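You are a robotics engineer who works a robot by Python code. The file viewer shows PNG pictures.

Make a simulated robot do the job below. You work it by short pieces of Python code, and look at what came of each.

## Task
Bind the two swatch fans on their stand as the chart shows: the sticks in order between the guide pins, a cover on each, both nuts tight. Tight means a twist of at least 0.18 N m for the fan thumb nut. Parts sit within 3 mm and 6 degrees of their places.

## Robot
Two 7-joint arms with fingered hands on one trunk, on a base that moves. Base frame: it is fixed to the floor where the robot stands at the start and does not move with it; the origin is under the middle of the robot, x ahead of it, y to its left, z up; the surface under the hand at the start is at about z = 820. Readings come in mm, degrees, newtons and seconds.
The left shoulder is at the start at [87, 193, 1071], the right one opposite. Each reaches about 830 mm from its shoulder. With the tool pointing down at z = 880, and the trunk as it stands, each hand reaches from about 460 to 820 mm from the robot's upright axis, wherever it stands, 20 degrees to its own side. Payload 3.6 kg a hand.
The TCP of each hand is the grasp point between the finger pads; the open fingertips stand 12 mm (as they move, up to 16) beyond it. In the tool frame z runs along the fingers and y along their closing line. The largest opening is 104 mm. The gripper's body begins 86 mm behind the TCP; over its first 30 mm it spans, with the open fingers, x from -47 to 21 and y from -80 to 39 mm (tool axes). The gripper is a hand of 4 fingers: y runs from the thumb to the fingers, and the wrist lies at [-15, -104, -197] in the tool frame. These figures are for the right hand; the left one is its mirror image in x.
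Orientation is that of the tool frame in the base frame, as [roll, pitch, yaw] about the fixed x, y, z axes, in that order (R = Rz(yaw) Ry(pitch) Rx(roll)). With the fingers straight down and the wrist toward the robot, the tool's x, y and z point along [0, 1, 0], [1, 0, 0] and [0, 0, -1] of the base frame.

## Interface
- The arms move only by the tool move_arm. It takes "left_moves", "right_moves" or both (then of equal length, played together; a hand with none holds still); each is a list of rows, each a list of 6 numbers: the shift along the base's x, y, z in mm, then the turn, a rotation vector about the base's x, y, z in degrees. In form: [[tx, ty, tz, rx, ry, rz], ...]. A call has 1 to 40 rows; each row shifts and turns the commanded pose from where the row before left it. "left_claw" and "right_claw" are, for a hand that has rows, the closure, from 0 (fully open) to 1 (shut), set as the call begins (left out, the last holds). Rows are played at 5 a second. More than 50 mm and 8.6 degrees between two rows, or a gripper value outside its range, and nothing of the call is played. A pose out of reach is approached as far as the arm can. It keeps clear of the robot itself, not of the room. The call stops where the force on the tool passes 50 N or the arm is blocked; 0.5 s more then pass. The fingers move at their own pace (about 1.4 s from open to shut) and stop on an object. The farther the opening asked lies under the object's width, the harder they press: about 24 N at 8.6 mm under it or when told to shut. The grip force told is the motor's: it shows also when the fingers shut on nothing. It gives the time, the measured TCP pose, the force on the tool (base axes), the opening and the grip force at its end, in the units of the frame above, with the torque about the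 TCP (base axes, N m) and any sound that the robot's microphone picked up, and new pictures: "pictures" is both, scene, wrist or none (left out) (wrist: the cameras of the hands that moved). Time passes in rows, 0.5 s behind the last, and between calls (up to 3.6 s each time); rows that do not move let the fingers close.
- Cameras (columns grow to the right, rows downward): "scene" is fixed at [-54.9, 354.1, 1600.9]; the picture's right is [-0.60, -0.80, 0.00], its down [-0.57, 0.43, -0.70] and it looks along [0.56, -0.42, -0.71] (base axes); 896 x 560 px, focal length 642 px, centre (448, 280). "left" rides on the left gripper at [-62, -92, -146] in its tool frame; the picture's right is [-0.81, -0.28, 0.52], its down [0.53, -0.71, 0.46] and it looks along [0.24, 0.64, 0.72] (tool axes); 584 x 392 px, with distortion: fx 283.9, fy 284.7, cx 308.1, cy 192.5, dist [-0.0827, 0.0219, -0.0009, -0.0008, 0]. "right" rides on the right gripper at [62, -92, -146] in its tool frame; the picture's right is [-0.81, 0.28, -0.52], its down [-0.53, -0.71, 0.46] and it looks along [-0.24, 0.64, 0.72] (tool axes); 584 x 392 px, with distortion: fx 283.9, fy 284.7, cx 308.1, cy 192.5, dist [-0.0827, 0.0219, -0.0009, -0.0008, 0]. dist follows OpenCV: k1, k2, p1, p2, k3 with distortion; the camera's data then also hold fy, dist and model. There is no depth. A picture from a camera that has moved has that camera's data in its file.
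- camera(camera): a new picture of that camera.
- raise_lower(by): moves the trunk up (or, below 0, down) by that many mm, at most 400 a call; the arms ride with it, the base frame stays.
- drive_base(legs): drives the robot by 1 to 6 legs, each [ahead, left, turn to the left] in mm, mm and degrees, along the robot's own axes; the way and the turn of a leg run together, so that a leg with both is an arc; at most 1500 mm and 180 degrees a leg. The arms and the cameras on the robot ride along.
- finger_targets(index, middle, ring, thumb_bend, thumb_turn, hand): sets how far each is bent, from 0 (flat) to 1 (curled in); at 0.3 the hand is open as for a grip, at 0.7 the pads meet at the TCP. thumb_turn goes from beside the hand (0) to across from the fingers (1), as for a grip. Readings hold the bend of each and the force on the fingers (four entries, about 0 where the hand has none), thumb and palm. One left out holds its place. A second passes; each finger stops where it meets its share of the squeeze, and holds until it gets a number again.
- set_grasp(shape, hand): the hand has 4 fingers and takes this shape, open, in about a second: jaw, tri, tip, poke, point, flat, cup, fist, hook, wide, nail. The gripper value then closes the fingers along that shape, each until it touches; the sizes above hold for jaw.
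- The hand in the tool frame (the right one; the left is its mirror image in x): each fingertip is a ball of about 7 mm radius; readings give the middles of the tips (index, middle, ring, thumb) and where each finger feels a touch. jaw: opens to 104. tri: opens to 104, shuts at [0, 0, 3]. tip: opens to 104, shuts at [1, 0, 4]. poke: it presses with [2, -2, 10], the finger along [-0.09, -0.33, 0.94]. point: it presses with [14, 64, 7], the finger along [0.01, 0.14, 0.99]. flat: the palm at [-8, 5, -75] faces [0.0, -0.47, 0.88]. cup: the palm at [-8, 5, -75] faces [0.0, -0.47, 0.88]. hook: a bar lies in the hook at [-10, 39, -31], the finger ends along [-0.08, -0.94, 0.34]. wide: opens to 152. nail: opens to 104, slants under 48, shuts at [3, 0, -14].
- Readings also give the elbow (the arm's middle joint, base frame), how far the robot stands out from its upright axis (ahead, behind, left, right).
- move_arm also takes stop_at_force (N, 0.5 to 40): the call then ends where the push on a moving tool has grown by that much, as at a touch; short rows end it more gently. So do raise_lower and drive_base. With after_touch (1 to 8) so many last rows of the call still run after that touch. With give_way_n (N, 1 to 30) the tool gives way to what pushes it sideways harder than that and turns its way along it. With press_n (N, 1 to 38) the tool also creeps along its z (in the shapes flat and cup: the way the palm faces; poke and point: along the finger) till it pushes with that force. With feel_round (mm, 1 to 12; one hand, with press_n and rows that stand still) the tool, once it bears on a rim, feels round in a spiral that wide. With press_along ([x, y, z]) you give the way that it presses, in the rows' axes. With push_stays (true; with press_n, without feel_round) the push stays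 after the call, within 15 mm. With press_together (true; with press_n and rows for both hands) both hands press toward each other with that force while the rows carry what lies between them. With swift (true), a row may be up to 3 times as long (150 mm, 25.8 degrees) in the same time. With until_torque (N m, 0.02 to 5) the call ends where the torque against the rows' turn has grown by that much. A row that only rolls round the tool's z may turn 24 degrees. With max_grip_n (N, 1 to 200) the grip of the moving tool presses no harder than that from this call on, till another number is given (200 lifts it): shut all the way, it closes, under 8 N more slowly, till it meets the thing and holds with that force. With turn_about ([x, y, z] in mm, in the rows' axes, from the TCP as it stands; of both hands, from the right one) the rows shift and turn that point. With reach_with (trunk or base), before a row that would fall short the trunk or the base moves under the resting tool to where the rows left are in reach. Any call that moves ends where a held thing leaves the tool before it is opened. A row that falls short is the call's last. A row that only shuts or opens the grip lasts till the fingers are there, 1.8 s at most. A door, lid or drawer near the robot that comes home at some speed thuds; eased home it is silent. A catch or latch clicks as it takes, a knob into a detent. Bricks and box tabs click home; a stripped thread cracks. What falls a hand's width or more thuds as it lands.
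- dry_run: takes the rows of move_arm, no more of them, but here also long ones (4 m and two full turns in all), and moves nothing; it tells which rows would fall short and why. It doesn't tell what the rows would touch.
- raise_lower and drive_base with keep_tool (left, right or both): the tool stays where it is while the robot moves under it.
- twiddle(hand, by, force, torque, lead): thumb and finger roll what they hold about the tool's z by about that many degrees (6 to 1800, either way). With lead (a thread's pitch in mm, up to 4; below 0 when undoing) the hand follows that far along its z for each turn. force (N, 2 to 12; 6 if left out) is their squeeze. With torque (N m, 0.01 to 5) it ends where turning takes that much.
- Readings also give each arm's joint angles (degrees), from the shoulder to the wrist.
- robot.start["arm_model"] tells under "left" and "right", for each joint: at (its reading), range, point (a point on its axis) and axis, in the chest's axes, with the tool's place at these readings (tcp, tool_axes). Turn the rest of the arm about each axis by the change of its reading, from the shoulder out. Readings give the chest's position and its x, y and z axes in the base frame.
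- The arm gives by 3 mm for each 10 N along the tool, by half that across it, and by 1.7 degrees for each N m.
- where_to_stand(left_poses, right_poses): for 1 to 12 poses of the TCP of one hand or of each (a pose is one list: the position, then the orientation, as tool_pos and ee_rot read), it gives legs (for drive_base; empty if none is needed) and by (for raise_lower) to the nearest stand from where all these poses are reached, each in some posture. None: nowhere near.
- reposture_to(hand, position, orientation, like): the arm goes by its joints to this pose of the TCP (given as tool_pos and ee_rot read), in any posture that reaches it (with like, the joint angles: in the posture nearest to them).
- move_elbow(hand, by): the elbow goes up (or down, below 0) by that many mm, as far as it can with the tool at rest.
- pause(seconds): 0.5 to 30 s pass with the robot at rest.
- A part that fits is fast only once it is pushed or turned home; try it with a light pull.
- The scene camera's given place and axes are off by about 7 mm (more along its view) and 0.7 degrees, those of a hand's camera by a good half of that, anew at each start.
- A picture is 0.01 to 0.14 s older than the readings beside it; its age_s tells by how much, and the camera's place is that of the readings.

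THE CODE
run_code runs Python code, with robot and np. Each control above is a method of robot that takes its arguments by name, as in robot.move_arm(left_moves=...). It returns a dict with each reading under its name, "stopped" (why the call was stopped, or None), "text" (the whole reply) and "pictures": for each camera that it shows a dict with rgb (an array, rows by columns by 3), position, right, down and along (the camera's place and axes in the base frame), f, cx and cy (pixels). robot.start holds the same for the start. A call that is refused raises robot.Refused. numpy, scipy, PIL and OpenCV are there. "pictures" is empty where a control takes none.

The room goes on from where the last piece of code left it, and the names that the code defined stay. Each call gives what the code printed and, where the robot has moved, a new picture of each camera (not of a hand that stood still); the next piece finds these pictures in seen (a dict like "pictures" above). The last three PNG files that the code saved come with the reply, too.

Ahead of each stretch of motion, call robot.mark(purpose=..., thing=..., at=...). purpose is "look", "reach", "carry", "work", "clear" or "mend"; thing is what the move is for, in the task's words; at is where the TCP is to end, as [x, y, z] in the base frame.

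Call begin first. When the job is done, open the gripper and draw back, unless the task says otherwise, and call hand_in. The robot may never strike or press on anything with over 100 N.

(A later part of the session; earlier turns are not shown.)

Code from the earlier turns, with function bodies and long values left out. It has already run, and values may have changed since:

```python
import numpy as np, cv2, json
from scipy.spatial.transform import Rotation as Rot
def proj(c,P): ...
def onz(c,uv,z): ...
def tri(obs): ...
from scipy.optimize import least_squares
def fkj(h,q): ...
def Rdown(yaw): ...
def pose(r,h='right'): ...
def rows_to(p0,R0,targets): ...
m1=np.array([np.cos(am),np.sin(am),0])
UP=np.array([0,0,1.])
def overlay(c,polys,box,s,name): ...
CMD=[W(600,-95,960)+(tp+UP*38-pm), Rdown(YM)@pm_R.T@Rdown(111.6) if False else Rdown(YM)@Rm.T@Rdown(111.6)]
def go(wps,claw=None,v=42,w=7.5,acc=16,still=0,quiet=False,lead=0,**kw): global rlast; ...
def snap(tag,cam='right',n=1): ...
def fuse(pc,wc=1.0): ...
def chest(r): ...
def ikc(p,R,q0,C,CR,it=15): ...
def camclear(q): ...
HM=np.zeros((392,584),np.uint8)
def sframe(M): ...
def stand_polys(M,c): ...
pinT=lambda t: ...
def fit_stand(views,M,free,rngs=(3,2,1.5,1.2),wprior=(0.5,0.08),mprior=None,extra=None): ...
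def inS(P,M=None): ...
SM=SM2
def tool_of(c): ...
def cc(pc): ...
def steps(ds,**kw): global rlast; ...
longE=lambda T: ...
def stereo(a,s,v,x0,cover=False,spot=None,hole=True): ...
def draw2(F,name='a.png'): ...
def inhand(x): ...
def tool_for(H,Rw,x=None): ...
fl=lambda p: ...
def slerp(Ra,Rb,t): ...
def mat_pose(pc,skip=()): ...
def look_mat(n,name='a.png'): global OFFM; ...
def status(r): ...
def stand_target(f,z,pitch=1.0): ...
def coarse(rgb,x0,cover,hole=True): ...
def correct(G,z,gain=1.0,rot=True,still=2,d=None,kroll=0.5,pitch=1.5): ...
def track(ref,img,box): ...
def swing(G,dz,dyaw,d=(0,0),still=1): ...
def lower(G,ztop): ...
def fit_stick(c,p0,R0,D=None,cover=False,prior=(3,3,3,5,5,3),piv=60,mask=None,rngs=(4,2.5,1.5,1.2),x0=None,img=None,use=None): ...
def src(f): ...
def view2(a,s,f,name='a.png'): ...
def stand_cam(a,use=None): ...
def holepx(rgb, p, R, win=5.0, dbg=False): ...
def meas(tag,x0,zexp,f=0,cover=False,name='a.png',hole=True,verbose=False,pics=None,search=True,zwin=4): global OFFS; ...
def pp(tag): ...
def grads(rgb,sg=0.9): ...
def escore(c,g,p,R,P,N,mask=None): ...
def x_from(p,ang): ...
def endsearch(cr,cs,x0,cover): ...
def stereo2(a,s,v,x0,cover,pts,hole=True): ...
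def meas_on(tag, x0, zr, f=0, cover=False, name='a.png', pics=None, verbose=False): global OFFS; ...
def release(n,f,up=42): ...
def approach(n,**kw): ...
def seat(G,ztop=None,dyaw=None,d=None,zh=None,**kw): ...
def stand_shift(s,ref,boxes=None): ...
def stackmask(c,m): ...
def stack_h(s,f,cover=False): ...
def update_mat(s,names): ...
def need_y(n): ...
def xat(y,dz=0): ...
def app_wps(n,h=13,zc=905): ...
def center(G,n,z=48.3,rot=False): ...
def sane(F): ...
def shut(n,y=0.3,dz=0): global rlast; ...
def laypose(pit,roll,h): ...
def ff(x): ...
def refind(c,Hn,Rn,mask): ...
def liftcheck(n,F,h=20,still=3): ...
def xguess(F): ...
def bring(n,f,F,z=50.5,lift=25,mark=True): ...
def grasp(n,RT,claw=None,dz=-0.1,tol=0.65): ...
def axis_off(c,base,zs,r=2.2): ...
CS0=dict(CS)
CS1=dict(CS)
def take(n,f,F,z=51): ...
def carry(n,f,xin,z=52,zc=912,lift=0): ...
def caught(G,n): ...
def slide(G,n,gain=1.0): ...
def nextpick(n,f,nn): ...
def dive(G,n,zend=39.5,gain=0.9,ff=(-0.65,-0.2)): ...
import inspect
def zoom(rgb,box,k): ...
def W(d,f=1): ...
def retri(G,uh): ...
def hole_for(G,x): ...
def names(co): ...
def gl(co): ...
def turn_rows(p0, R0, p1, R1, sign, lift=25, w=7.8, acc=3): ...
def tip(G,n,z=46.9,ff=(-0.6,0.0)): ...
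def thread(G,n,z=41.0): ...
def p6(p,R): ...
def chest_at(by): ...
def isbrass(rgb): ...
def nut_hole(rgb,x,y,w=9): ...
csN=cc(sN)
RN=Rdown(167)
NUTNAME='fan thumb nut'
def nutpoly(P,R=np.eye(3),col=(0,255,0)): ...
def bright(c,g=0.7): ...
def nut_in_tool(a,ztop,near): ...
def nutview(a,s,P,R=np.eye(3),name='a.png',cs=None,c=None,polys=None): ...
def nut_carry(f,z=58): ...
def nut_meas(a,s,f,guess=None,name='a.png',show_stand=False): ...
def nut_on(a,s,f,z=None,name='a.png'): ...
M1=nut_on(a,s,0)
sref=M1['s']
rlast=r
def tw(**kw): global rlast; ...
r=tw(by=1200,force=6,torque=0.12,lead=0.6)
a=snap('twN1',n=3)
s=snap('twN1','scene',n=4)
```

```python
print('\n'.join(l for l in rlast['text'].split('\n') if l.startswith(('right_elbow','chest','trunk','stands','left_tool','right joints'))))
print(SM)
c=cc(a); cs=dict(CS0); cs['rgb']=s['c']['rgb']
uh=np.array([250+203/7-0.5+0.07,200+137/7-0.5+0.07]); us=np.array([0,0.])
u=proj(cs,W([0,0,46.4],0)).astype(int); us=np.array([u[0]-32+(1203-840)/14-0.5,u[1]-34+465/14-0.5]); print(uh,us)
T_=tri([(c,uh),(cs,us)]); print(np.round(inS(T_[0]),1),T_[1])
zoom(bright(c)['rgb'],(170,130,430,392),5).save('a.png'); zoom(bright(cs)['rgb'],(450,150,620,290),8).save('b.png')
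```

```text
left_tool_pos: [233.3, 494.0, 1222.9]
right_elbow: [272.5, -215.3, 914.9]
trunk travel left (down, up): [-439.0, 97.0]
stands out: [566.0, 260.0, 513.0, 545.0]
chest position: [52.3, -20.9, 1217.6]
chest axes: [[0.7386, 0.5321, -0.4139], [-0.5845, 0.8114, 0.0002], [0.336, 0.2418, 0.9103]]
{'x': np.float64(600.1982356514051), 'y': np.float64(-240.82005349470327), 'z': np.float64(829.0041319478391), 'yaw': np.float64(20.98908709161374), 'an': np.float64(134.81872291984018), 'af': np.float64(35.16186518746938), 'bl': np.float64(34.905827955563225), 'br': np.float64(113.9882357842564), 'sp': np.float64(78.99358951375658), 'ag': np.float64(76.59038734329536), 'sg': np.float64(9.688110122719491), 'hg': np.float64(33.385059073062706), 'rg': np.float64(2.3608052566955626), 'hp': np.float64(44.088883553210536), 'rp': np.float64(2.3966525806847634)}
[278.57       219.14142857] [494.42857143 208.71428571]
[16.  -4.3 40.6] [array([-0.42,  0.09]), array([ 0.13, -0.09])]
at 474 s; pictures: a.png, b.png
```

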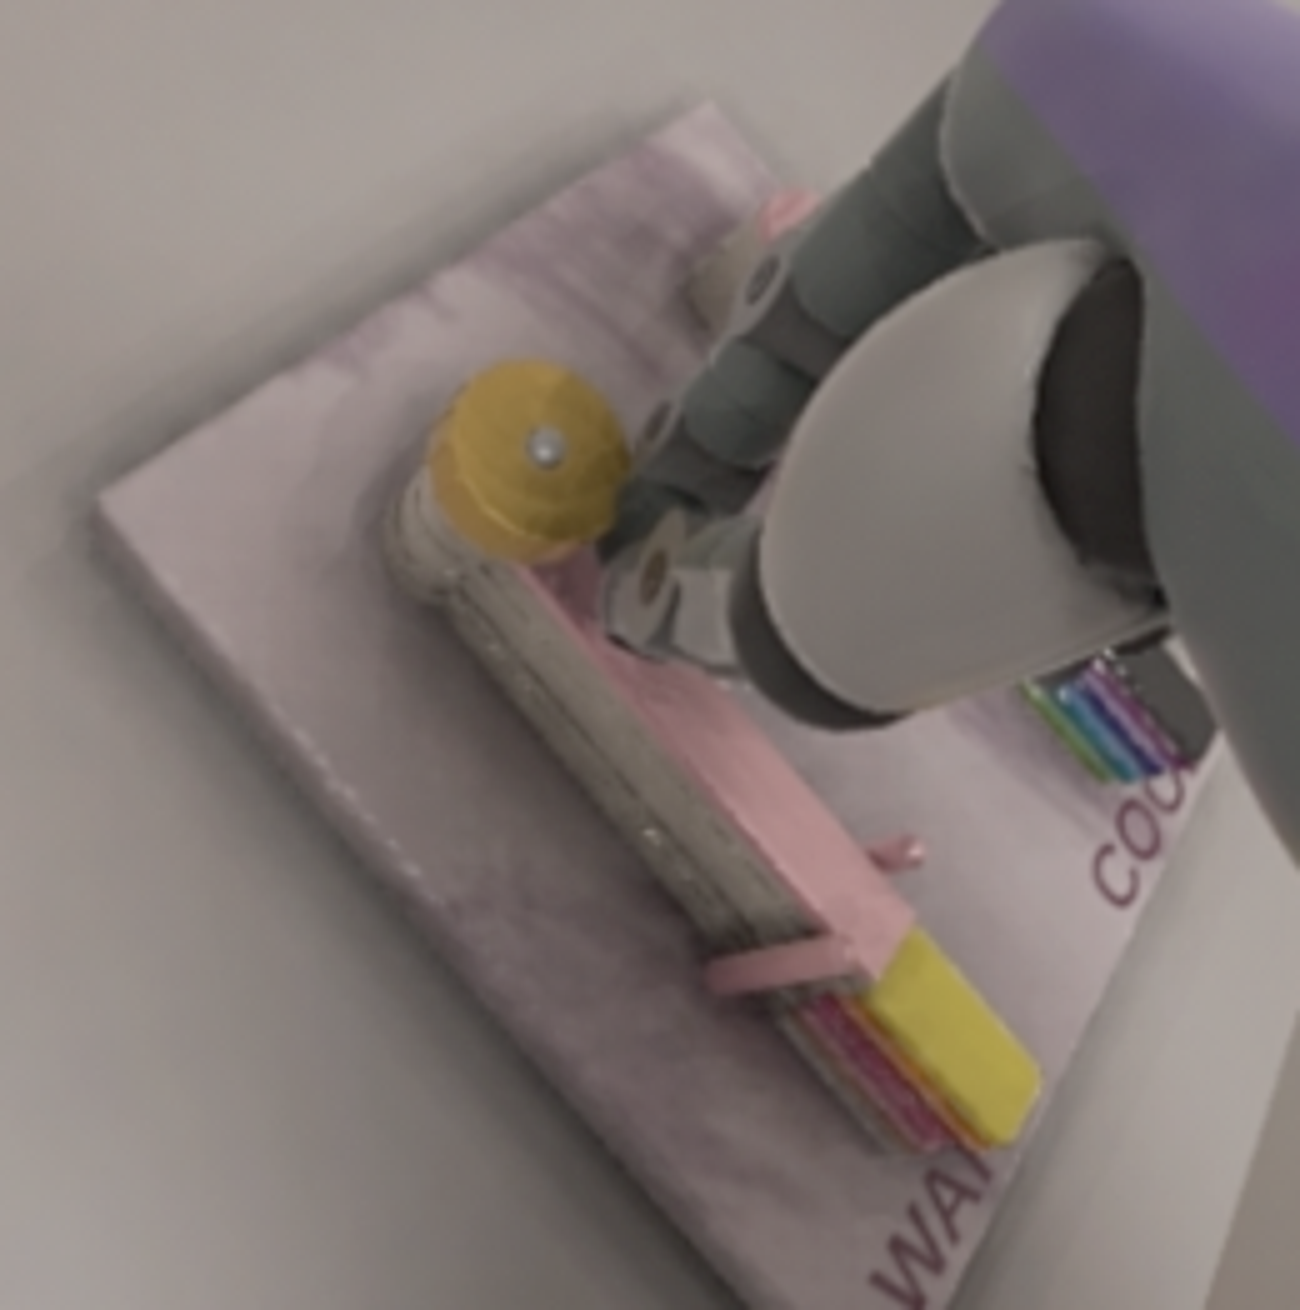

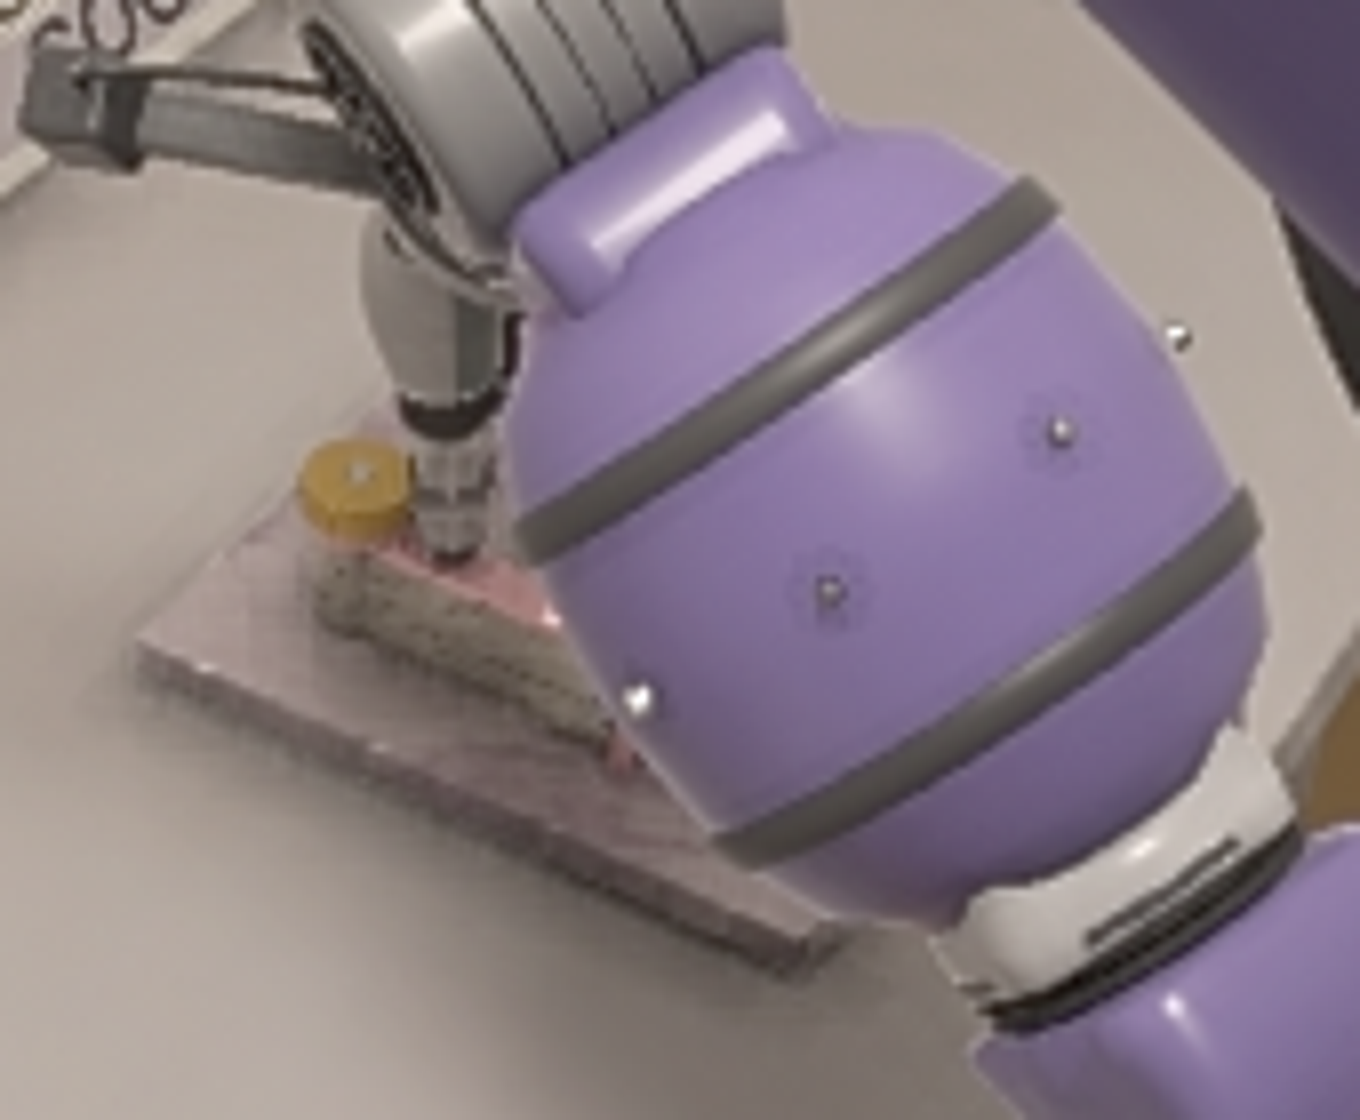

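```python
SM_OLD=dict(SM); cs0=dict(cs); c0=dict(c)
def corners(M):
    O_,a_,b_=sframe(M); return dict(FL=O_+M['af']*a_+M['bl']*b_,FR=O_+M['af']*a_-M['br']*b_,NL=O_-M['an']*a_+M['bl']*b_,NR=O_-M['an']*a_-M['br']*b_)
obs=[(c0,'FL',(189.5,228.9)),(c0,'FR',(311.9,149.5)),(cs0,'FL',(466.6,229.9)),(cs0,'NL',(550.5,267.4))]
def fr(x):
    M=dict(SM_OLD); M['x'],M['y'],M['yaw']=x; K=corners(M); return np.concatenate([proj(c_,K[k])-u for c_,k,u in obs])
so=least_squares(fr,[SM['x'],SM['y'],SM['yaw']]); print(np.round(so.x,2),np.round(so.fun,1))
M_=dict(SM_OLD); M_['x'],M_['y'],M_['yaw']=so.x
mk=HM.copy(); mk[:,345:]=1; cv2.fillPoly(mk,[np.array([[290,245],[320,170],[345,150],[345,290]])],1)
vw=dict(c=c0,mask=mk,zlow=(4,4),use=lambda t:t in ('far','left'))
ms=np.zeros(cs0['rgb'].shape[:2],np.uint8); cv2.fillPoly(ms,[np.array([[495,190],[640,150],[640,300],[556,270],[540,258],[515,225],[495,222]])],1)
vs=dict(c=cs0,mask=ms,zlow=(4,4),use=lambda t:t in ('far','left'),wp=(0.05,0.005))
M_,rep,sd=fit_stand([vw,vs],M_,['x','y','yaw']); print({k:round(float(M_[k]),2) for k in ('x','y','yaw')},rep,np.round(vw['w'],2))
print('post moved',np.round(inS(sframe(M_)[0]),1),'turn',round(M_['yaw']-SM_OLD['yaw'],1))
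O_,a_,b_=sframe(M_); cen=lambda M:np.mean(list(corners(M).values()),0); print('centre moved',np.round(cen(M_)-cen(SM_OLD),1))
pl=stand_polys(M_,vw['cf'])+nutpoly(O_+UP*39.5)
overlay(bright(vw['cf']),pl,(170,130,430,392),5,'a.png'); overlay(bright(cs0),stand_polys(M_,cs0)+nutpoly(O_+UP*39.5),(455,190,565,280),12,'b.png')
```

```text
[ 615.97 -239.94   18.9 ] [ 0.3  0.1 -0.9  0.7  0.6 -0.9 -0.6 -0.5]
{'x': 616.4, 'y': -238.38, 'yaw': 18.99} [{'far': (59, -0.05), 'left': (49, -0.12)}, {'far': (36, 0.04), 'left': (60, -0.0)}] [ 0.06  0.3  -0.07  0.02 -0.    0.05]
post moved [16.  -3.5  0. ] turn -2.0
centre moved [14.3  3.6  0. ]
at 474 s; pictures: a.png, b.png
```

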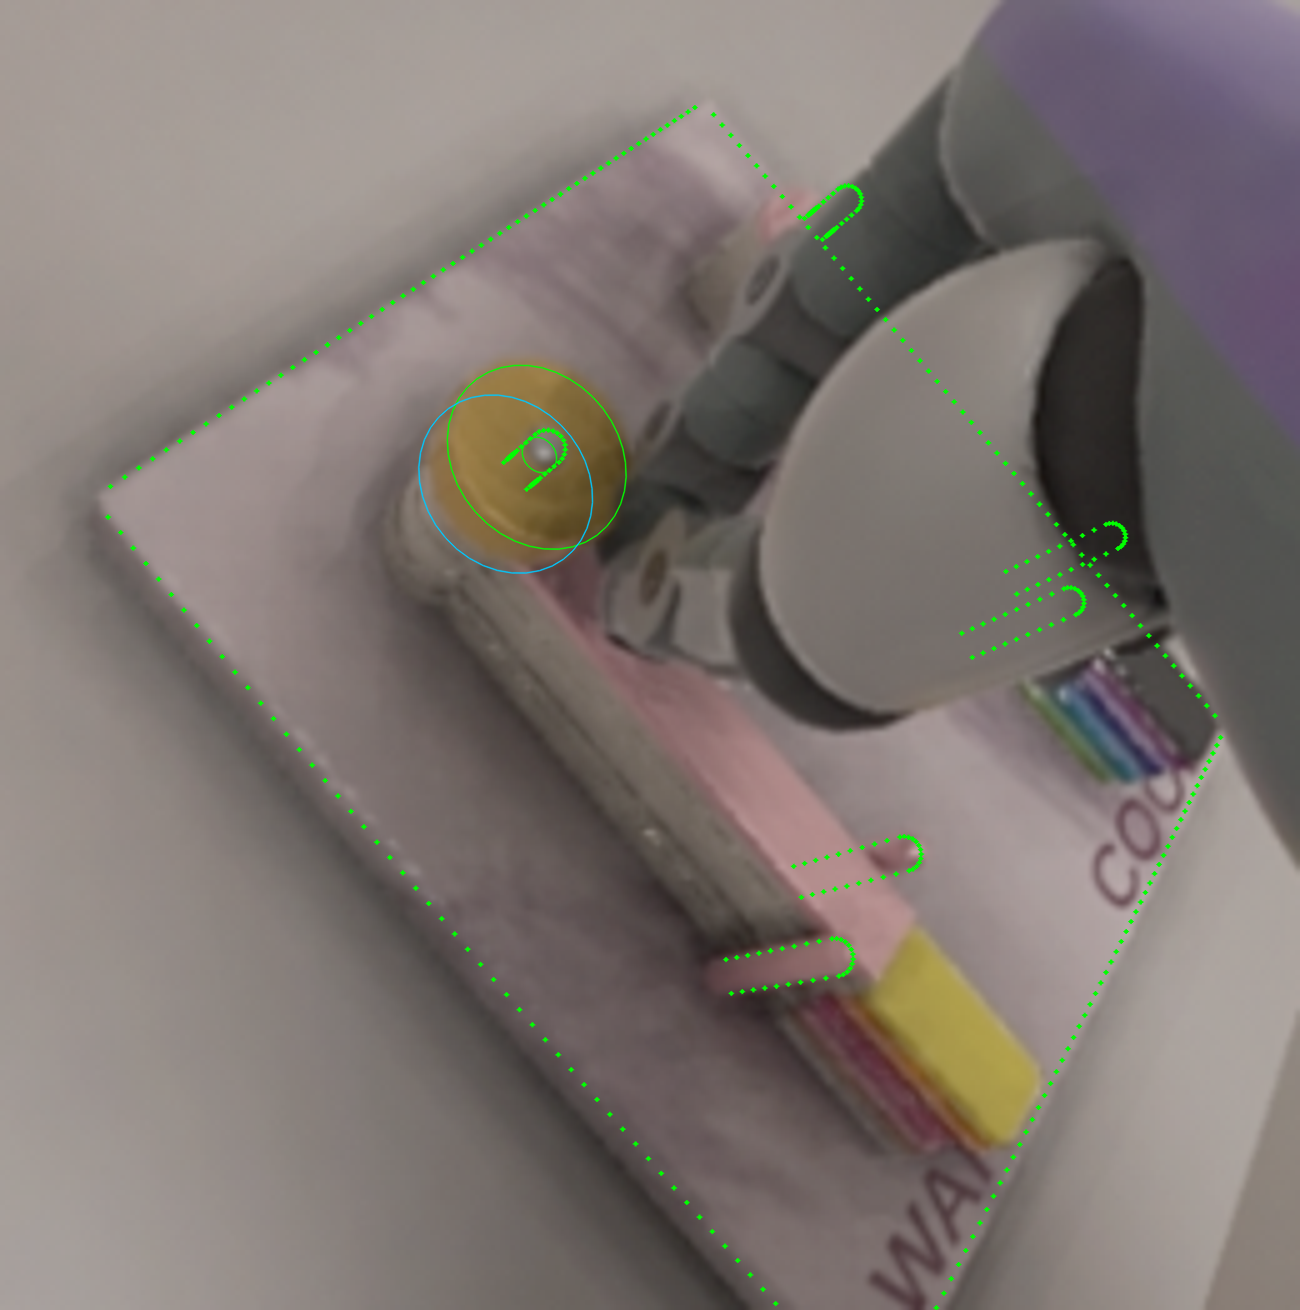

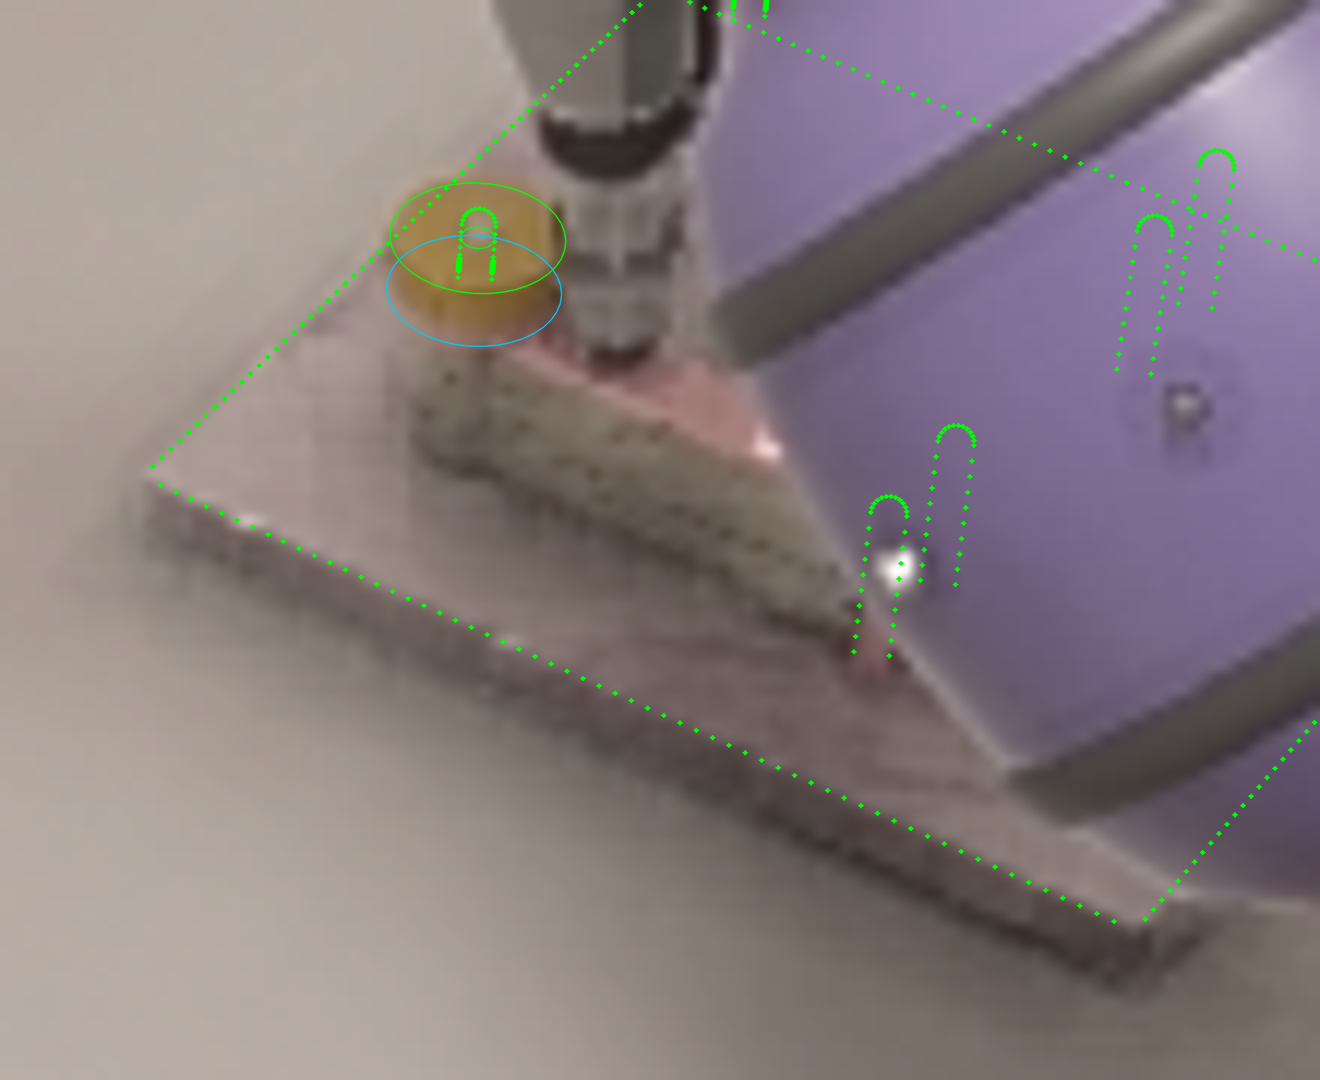

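```python
SM.update({k:M_[k] for k in ('x','y','yaw')}); O,s1,s2=sframe(SM)
pA,RA=pose(rlast); CMD[0]=pA.copy(); CMD[1]=RA.copy()
RG_=Rdown(184)
p1=CMD[0]+UP*14-s1*1.0; pG=W([0,0,41.5+27],0)+RG_@np.array([0,1.0,0])
rowsB=rows_to(CMD[0],CMD[1],[(CMD[0]+(p1-CMD[0])*t,CMD[1]) for t in (0.2,0.55,1)])+turn_rows(p1,CMD[1],pG,RG_,+1,lift=8)
print(len(rowsB)); print(robot.dry_run(right_moves=rowsB+[[0,0,-27,0,0,0]]+[[0,0,0,0,0,-8]]*10)['text'])
print([np.round(np.array(onz(csN,np.array(u,float),820))@m1) for u in ((650,180),(430,540))], np.array(rlast['right_elbow'])@m1)
```

```text
24
every row is in reach
right fingertips at the last pose, as now bent (base frame): [[622.0, -230.0, 866.0], [616.0, -245.0, 920.0], [616.0, -262.0, 928.0], [616.0, -236.0, 868.0]]
[np.float64(285.0), np.float64(273.0)] 169.10077979667665
at 474 s; pictures: scene
```

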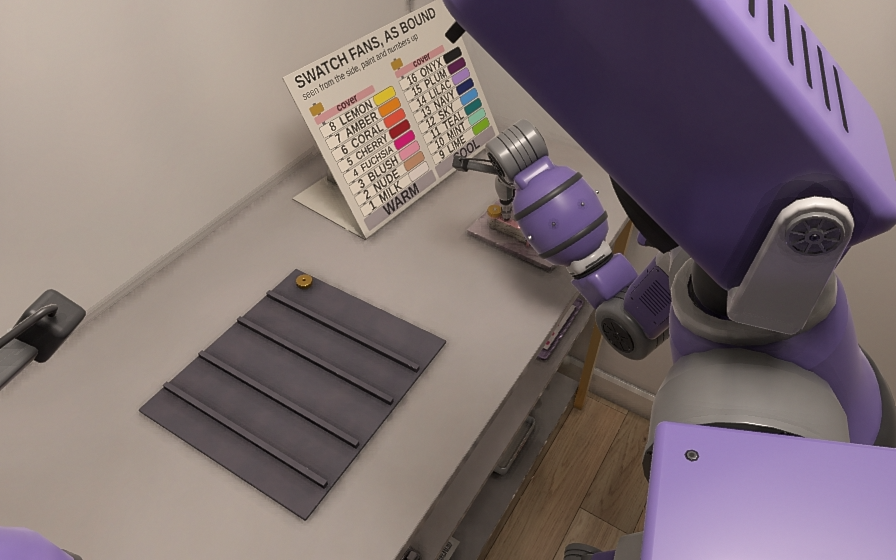

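```python
robot.mark(purpose='mend',thing=NUTNAME,at=fl(W([0,0,41.5],0)))
r=robot.move_arm(right_moves=rowsB+[[0.]*6]); rlast=r
if r['stopped'] is None: CMD[0]=pG.copy(); CMD[1]=RG_
else: CMD[0],CMD[1]=pose(r)
status(r); print(r['right_ee_rot'],r['right_elbow'],np.round(camclear(np.array(r['right_joint angles']))))
if r['stopped'] is None:
    r=robot.set_grasp(shape='tri',hand='right'); rlast=r; status(r)
a=snap('overN1',n=3); s=snap('overN1','scene',n=4); M3=nut_on(a,s,0)
```

```text
t 478.9 None q [26.2, 53.0, 28.7, 77.8, 83.3, -100.3, -77.3] F [-0.2, -0.1, 0.4] w 0.1 [0.0, 0.0, 0.0, 0.0, 0.1, 0.1] err [ 0.2  0.8 -0.8]
[179.8, 0.0, -175.9] [356.4, -356.2, 1035.2] [86. 34.]
t 479.8 None q [26.2, 53.0, 28.8, 77.8, 83.2, -100.3, -77.2] F [1.1, 0.5, -0.7] w 94.2 [0.0, 0.0, 0.0, 0.1, 0.0, 0.0] err [ 0.2  0.8 -0.6]
tool [-0.22  1.15 67.48] tilt [ 0.2 -0.  16.9] nut top {'hand': 34.0, 'scene': 41.0} w [-0.07 -0.03 -0.04 -0.    0.01  0.  ]
at 480 s; pictures: scene, right, a.png
```

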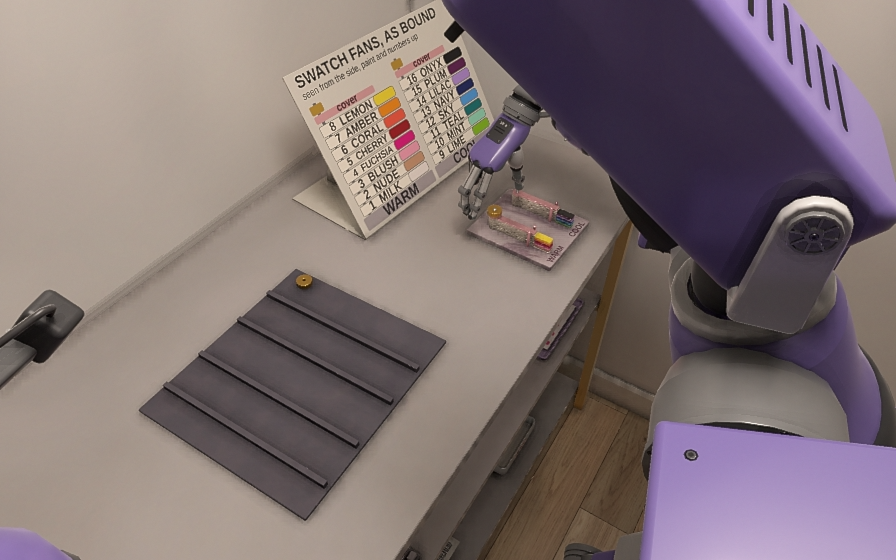

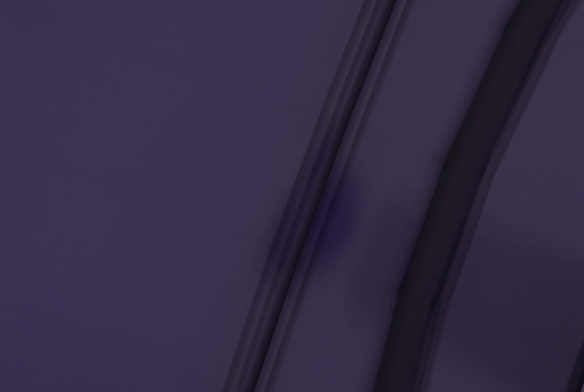

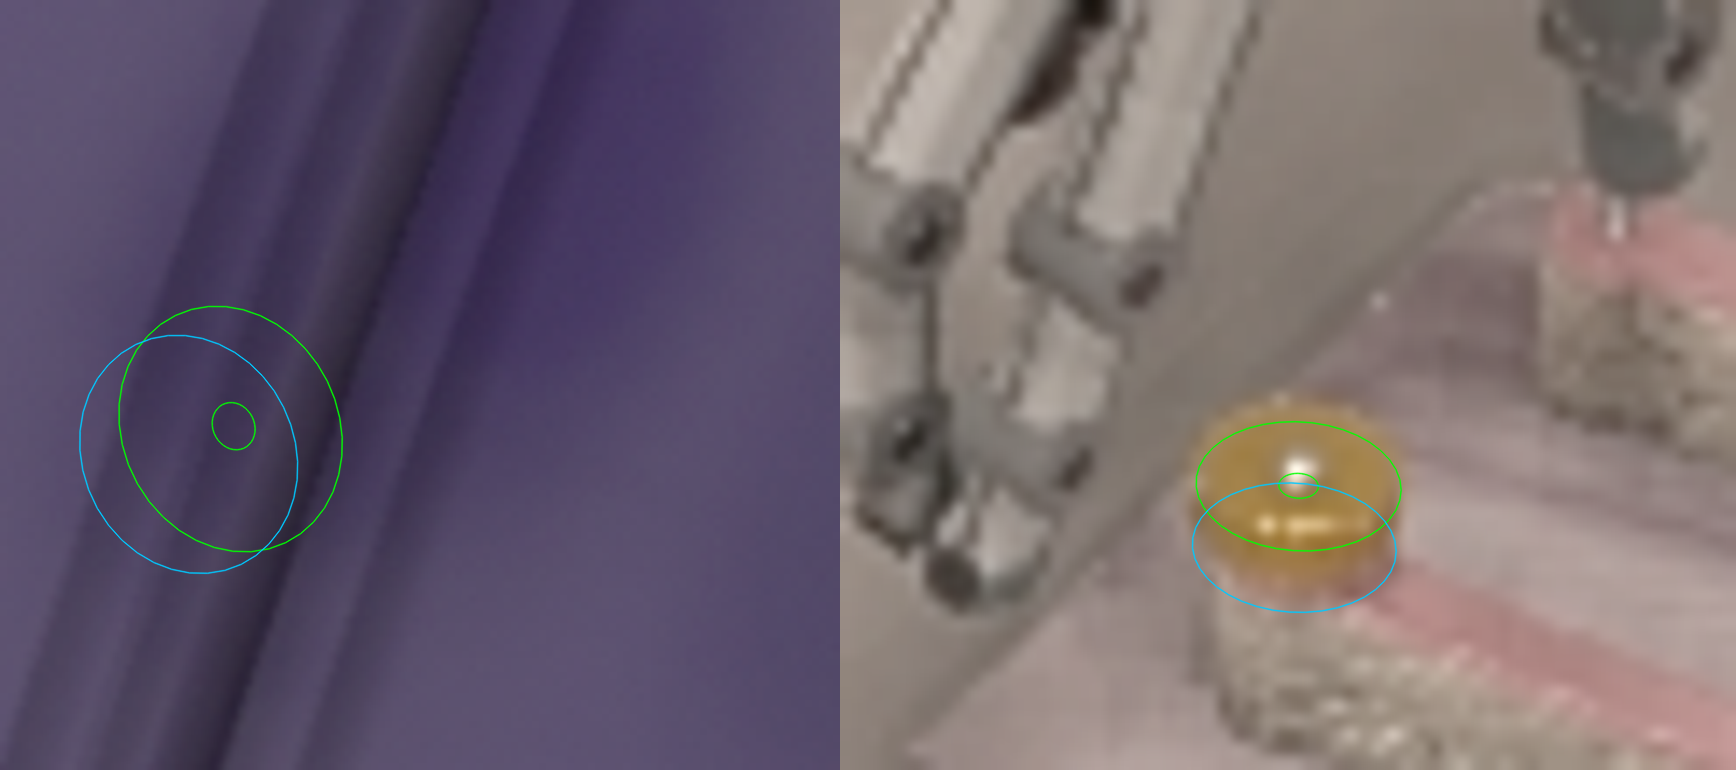

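```python
qn=np.array(rlast['right_joint angles']); C_,CR_=chest(rlast); pA,RA=pose(rlast); q_=qn.copy()
for i_ in range(26):
    p__,R__,P__,J=fkj('right',q_); el=C_+CR_@P__[3]
    if i_%2==0: print(np.round(el),np.round(q_),np.round(camclear(q_)))
    nv=np.linalg.svd(J)[2][-1]; e2=C_+CR_@fkj('right',q_+nv)[2][3]
    if e2[2]<el[2]: nv=-nv
    q_,e=ikc(pA,RA,q_+nv*6,C_,CR_,5)
```

```text
[ 354. -357. 1034.] [  26.   53.   29.   78.   83. -100.  -77.] [86. 34.]
[ 354. -375. 1054.] [ 22.  58.  25.  77.  90. -94. -77.] [82. 43.]
[ 354. -390. 1076.] [ 18.  63.  21.  77.  97. -88. -78.] [77. 51.]
[ 355. -401. 1100.] [ 13.  68.  18.  77. 104. -83. -79.] [72. 59.]
[ 359. -408. 1125.] [  8.  74.  15.  77. 112. -77. -81.] [65. 66.]
[ 363. -412. 1149.] [  3.  79.  14.  77. 119. -72. -83.] [59. 72.]
[ 369. -413. 1170.] [ -4.  83.  15.  77. 126. -68. -86.] [53. 76.]
[ 372. -412. 1183.] [-13.  86.  20.  77. 130. -65. -88.] [49. 78.]
[ 374. -411. 1189.] [-22.  87.  27.  77. 132. -64. -89.] [48. 80.]
[ 375. -410. 1192.] [-31.  88.  35.  77. 134. -64. -90.] [47. 80.]
[ 376. -410. 1195.] [-40.  88.  43.  77. 134. -63. -90.] [46. 81.]
[ 377. -409. 1196.] [-48.  88.  51.  77. 135. -63. -90.] [45. 81.]
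[ 377. -409. 1197.] [-57.  89.  59.  77. 135. -63. -91.] [45. 81.]
at 480 s; pictures: none, as the robot has not moved
```

```python
r=robot.move_elbow(hand='right',by=110); rlast=r; status(r); print(r['right_ee_rot'],r['right_elbow'],np.round(camclear(np.array(r['right_joint angles']))))
a=snap('overN1',n=3); s=snap('overN1','scene',n=4); M3=nut_on(a,s,0)
overlay(bright(M3['cf']),stand_polys(SM,M3['cf']),(60,130,400,392),4,'b.png')
```

```text
t 481.4 None q [4.6, 77.2, 13.5, 77.5, 116.7, -72.9, -82.1] F [0.7, -0.6, 0.5] w 98.8 [0.0, 0.1, 0.1, 0.0, 0.0, 0.0] err [ 0.4  1.1 -0.9]
[179.9, 0.0, -176.0] [363.7, -412.9, 1139.5] [60. 70.]
tool [-0.35  0.49 67.4 ] tilt [-0.   0.2 16.8] nut top {'hand': 41.75, 'scene': 41.0} w [ 0.04 -0.49  0.57 -0.13  0.19 -0.14]
at 481 s; pictures: scene, a.png, b.png
```

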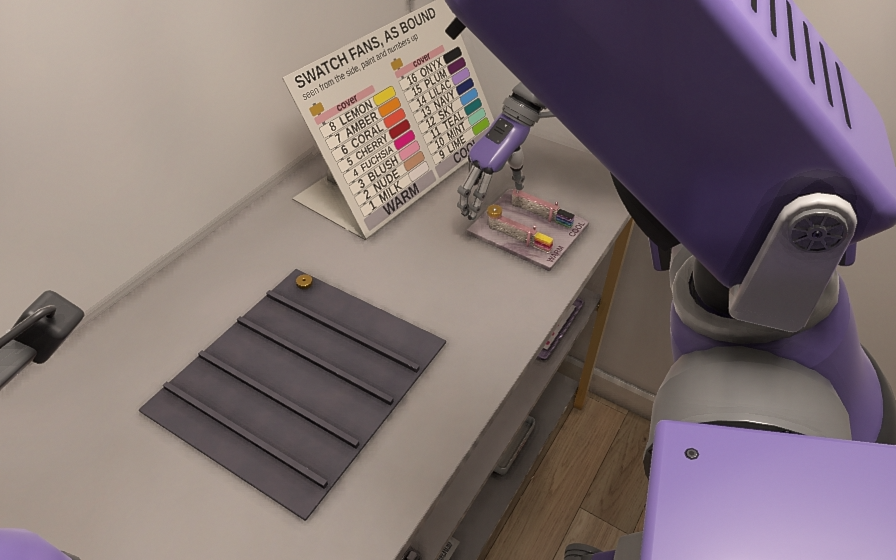

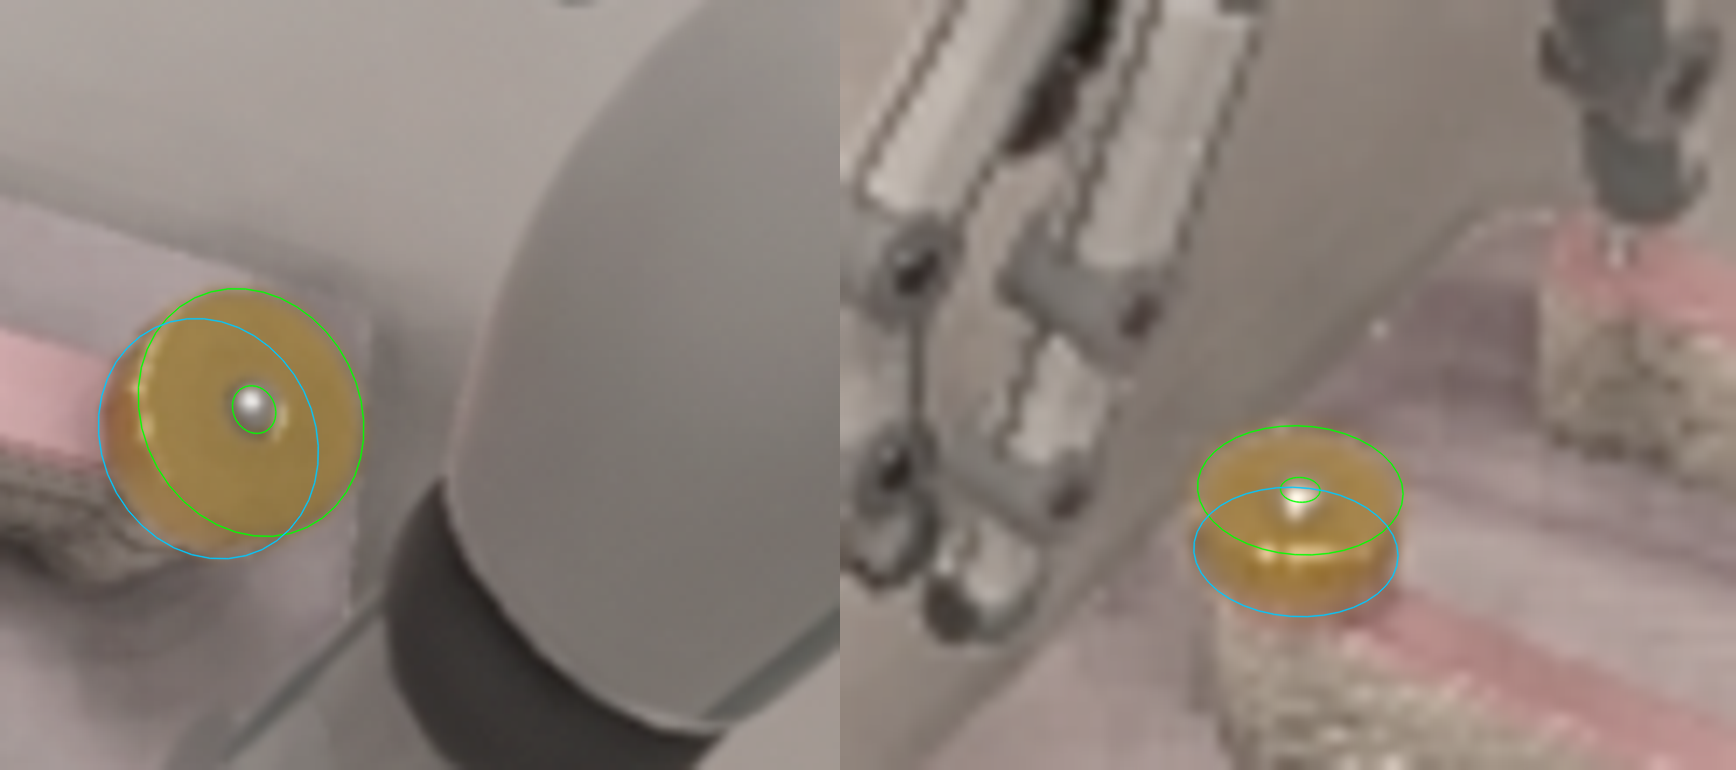

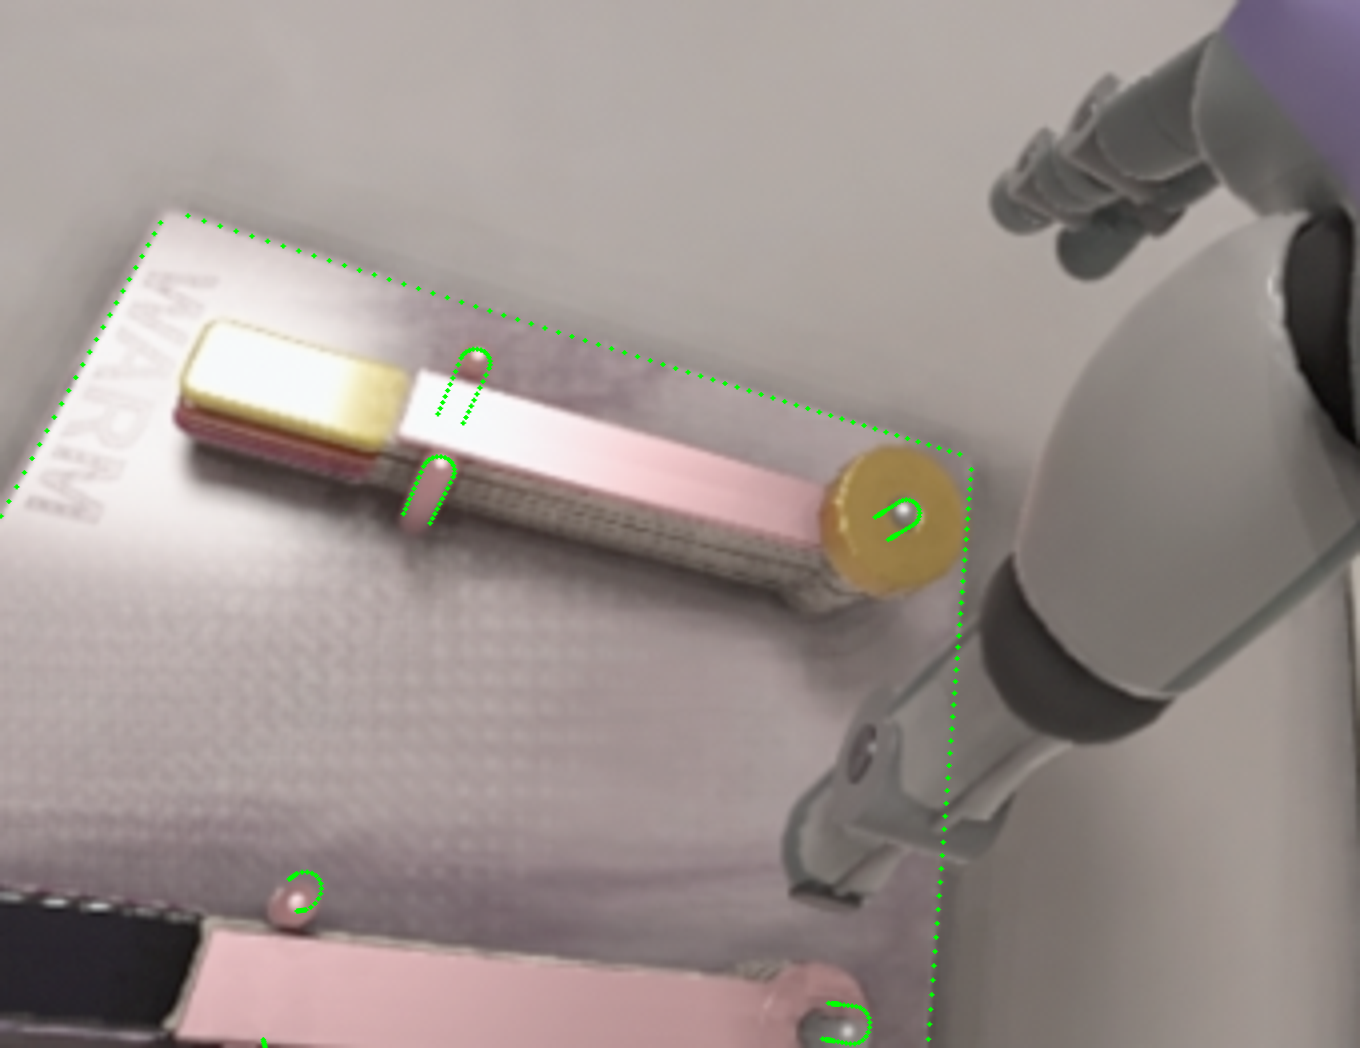

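```python
def tri_down(M,f,ztop=41.3,yc=1.7):
    ty=CMD[1][:,1]; tx=CMD[1][:,0]; want=-(0.2*tx+yc*ty); tgt=np.array([want@s1,want@s2,ztop+0.6]); d=tgt-M['tool']; dw=d[0]*s1+d[1]*s2+d[2]*UP
    r=go([(CMD[0]+dw*[0.9,0.9,0.45],CMD[1]),(CMD[0]+dw,CMD[1])],claw=0.655,v=7,acc=3.5,still=1,quiet=True); status(r); print(r['right_fingertips'],r.get('right_touch'),'aim',np.round(tgt,1))
    a=snap('atN',n=3); s=snap('atN','scene',n=3); return nut_on(a,s,f)
M4=tri_down(M3,0)
```

```text
t 483.2 None q [10.5, 75.1, 6.5, 74.8, 115.7, -72.0, -84.6] F [0.9, -0.2, 0.1] w 35.6 [0.0, 0.0, 0.0, 0.1, 0.0, 0.1] err [ 0.3  1.5 -0.9]
[[8.5, 24.9, 3.0], [-10.0, 24.3, 2.8], [-25.4, -7.3, -55.9], [-0.5, -22.9, 2.6]] None aim [-0.2 -1.7 41.9]
tool [ 0.02 -0.22 40.76] tilt [ 0.1 -0.4 16.9] nut top {'hand': 40.75, 'scene': 41.25} w [-1.3   0.63 -1.6  -0.08 -0.28 -0.07]
at 483 s; pictures: scene, right, a.png
```

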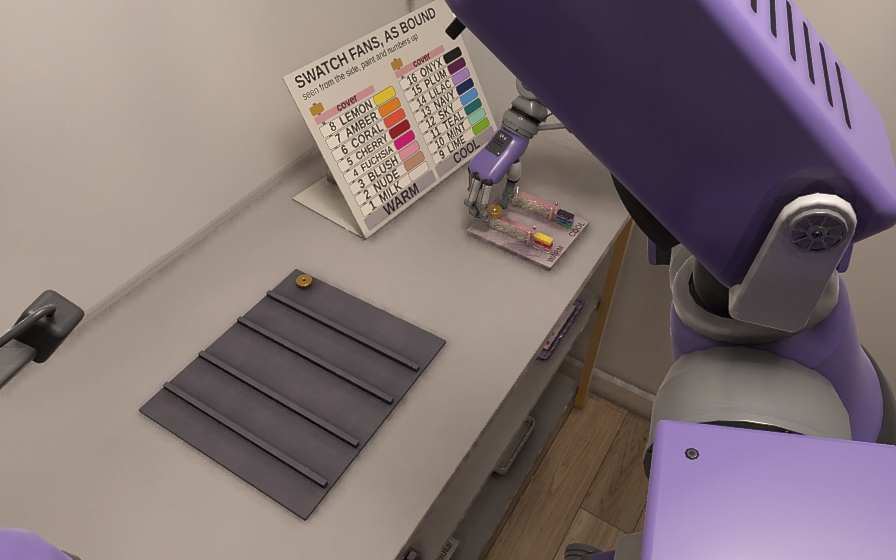

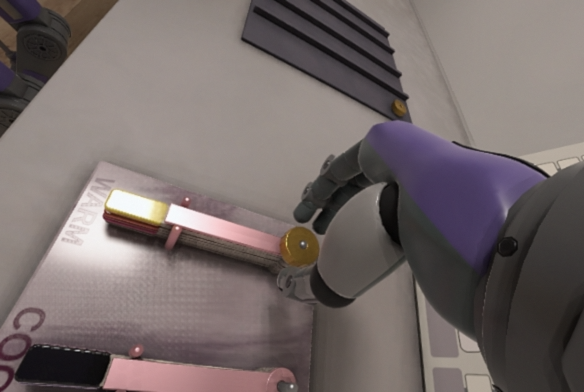

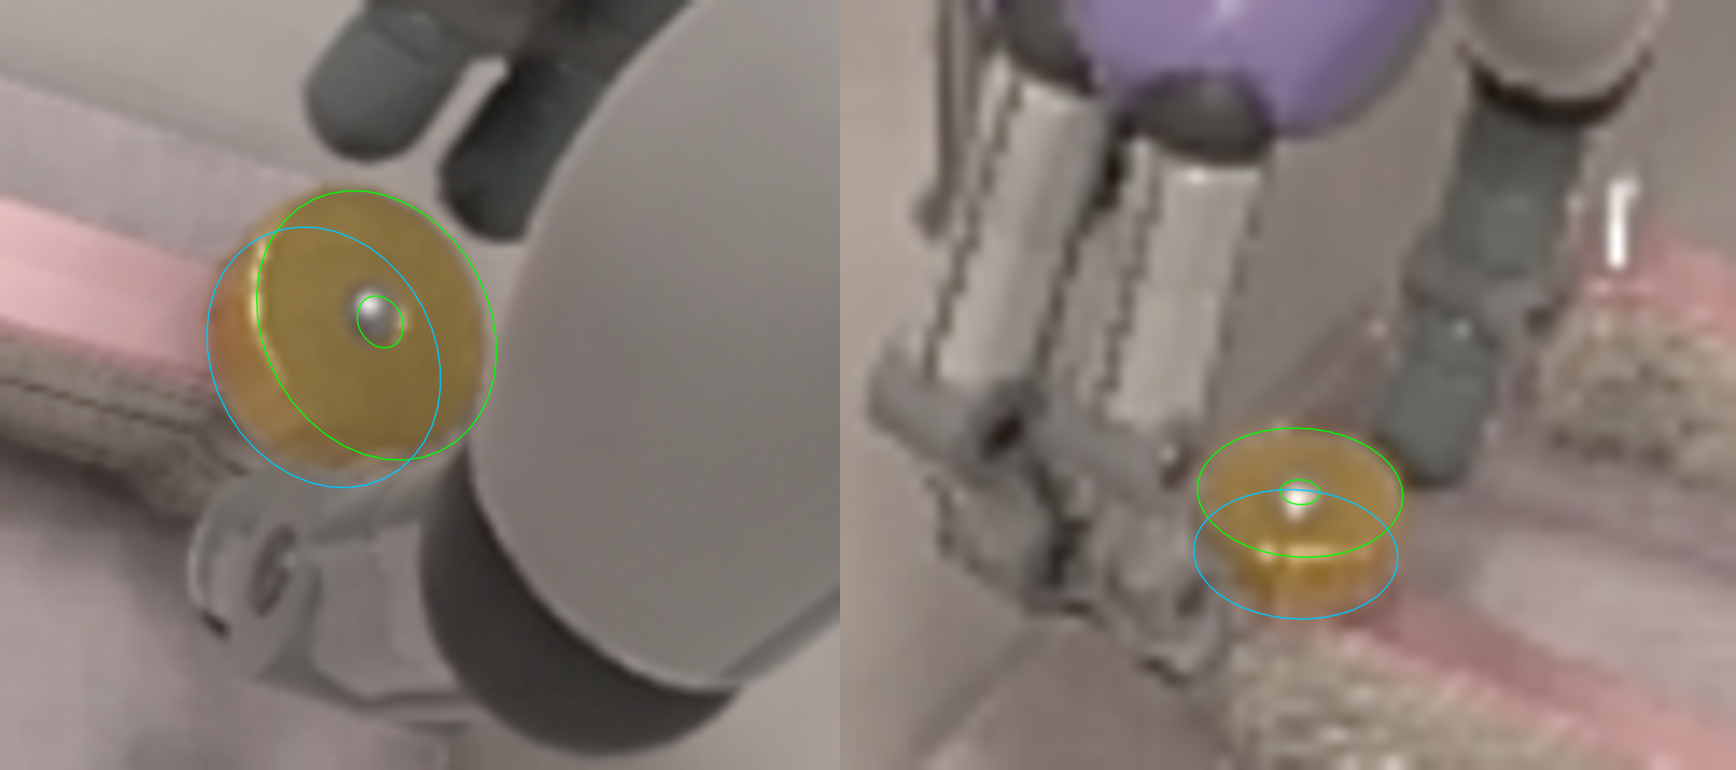

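```python
def full(r): print('t',r['t'],r['stopped'],'F',r['right_ft_force'],'meanF',r.get('right_mean force'),'T',r['right_wrist_torque'],'w',r['right_width'],r['right_grasp_force'],r['right_finger forces'],r['right_ee_rot'],'\n  ',r['right_fingertips'],r.get('right_touch'),[l for l in r['text'].split('\n') if any(k in l for k in('sound','heard','click','crack','thud'))])
robot.mark(purpose='work',thing=NUTNAME,at=fl(W([0,0,41.5],0)))
r=robot.move_arm(right_moves=[[0.]*6]*6,right_claw=1.0,max_grip_n=20); rlast=r; full(r)
a=snap('gripN',n=3); s=snap('gripN','scene',n=4); sref=s
def refit(a,s,upd=True,hide=None):
    global O,s1,s2
    fuse(a,0); c=cc(a); cs=dict(CS0); cs['rgb']=s['c']['rgb']
    vw=dict(c=c,mask=stackmask(c,HM.copy()),zlow=(4,4),use=lambda t:t in ('far','left','near','right') or pinT(t))
    ms=np.zeros(cs['rgb'].shape[:2],np.uint8); u=proj(cs,tool_of(c)[0]).astype(int); ms[:u[1]+14,u[0]-34:u[0]+34]=1
    vs=dict(c=cs,mask=ms,zlow=(4,4),use=lambda t:t in ('far','left','near','right'),wp=(0.15,0.01))
    M_,rep,sd=fit_stand([vw,vs],SM,['x','y','yaw']); print('stand',{k:round(float(M_[k]),2) for k in ('x','y','yaw')},'w',np.round(vw['w'],2),np.round(vs['w'][:3],2))
    if upd: SM.update({k:M_[k] for k in ('x','y','yaw')}); O,s1,s2=sframe(SM)
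    return M_,vw,vs
M_,vw,vs=refit(a,s); M4=nut_on(a,s,0); overlay(bright(vw['cf']),stand_polys(SM,vw['cf']),(0,130,400,392),4,'b.png')
```

```text
t 485.5 None F [0.5, -1.1, 0.2] meanF [0.09, 0.06, 0.07] T [0.05, 0.05, -0.01] w 15.9 17.3 [8.8, 7.1, 0.0, 0.1, 15.0, 0.1] [179.8, 0.0, -176.3] 
   [[9.1, 14.5, 4.3], [-8.6, 12.5, 3.1], [-25.3, -5.1, -65.0], [-0.8, -17.8, 3.5]] [[6.7, 11.3, 3.9], [-6.1, 9.9, 3.2], None, [-0.5, -11.5, 3.0]] []
stand {'x': 615.92, 'y': -238.44, 'yaw': 19.12} w [-1.37  0.31 -1.46 -0.09 -0.31  0.14] [ 0.12 -0.03  0.07]
tool [ 0.09 -0.42 40.87] tilt [ 0.1 -0.3 16.9] nut top {'hand': 41.0, 'scene': 41.25} w [-1.33  0.28 -1.46 -0.08 -0.3   0.14]
at 485 s; pictures: scene, right, a.png, b.png
```

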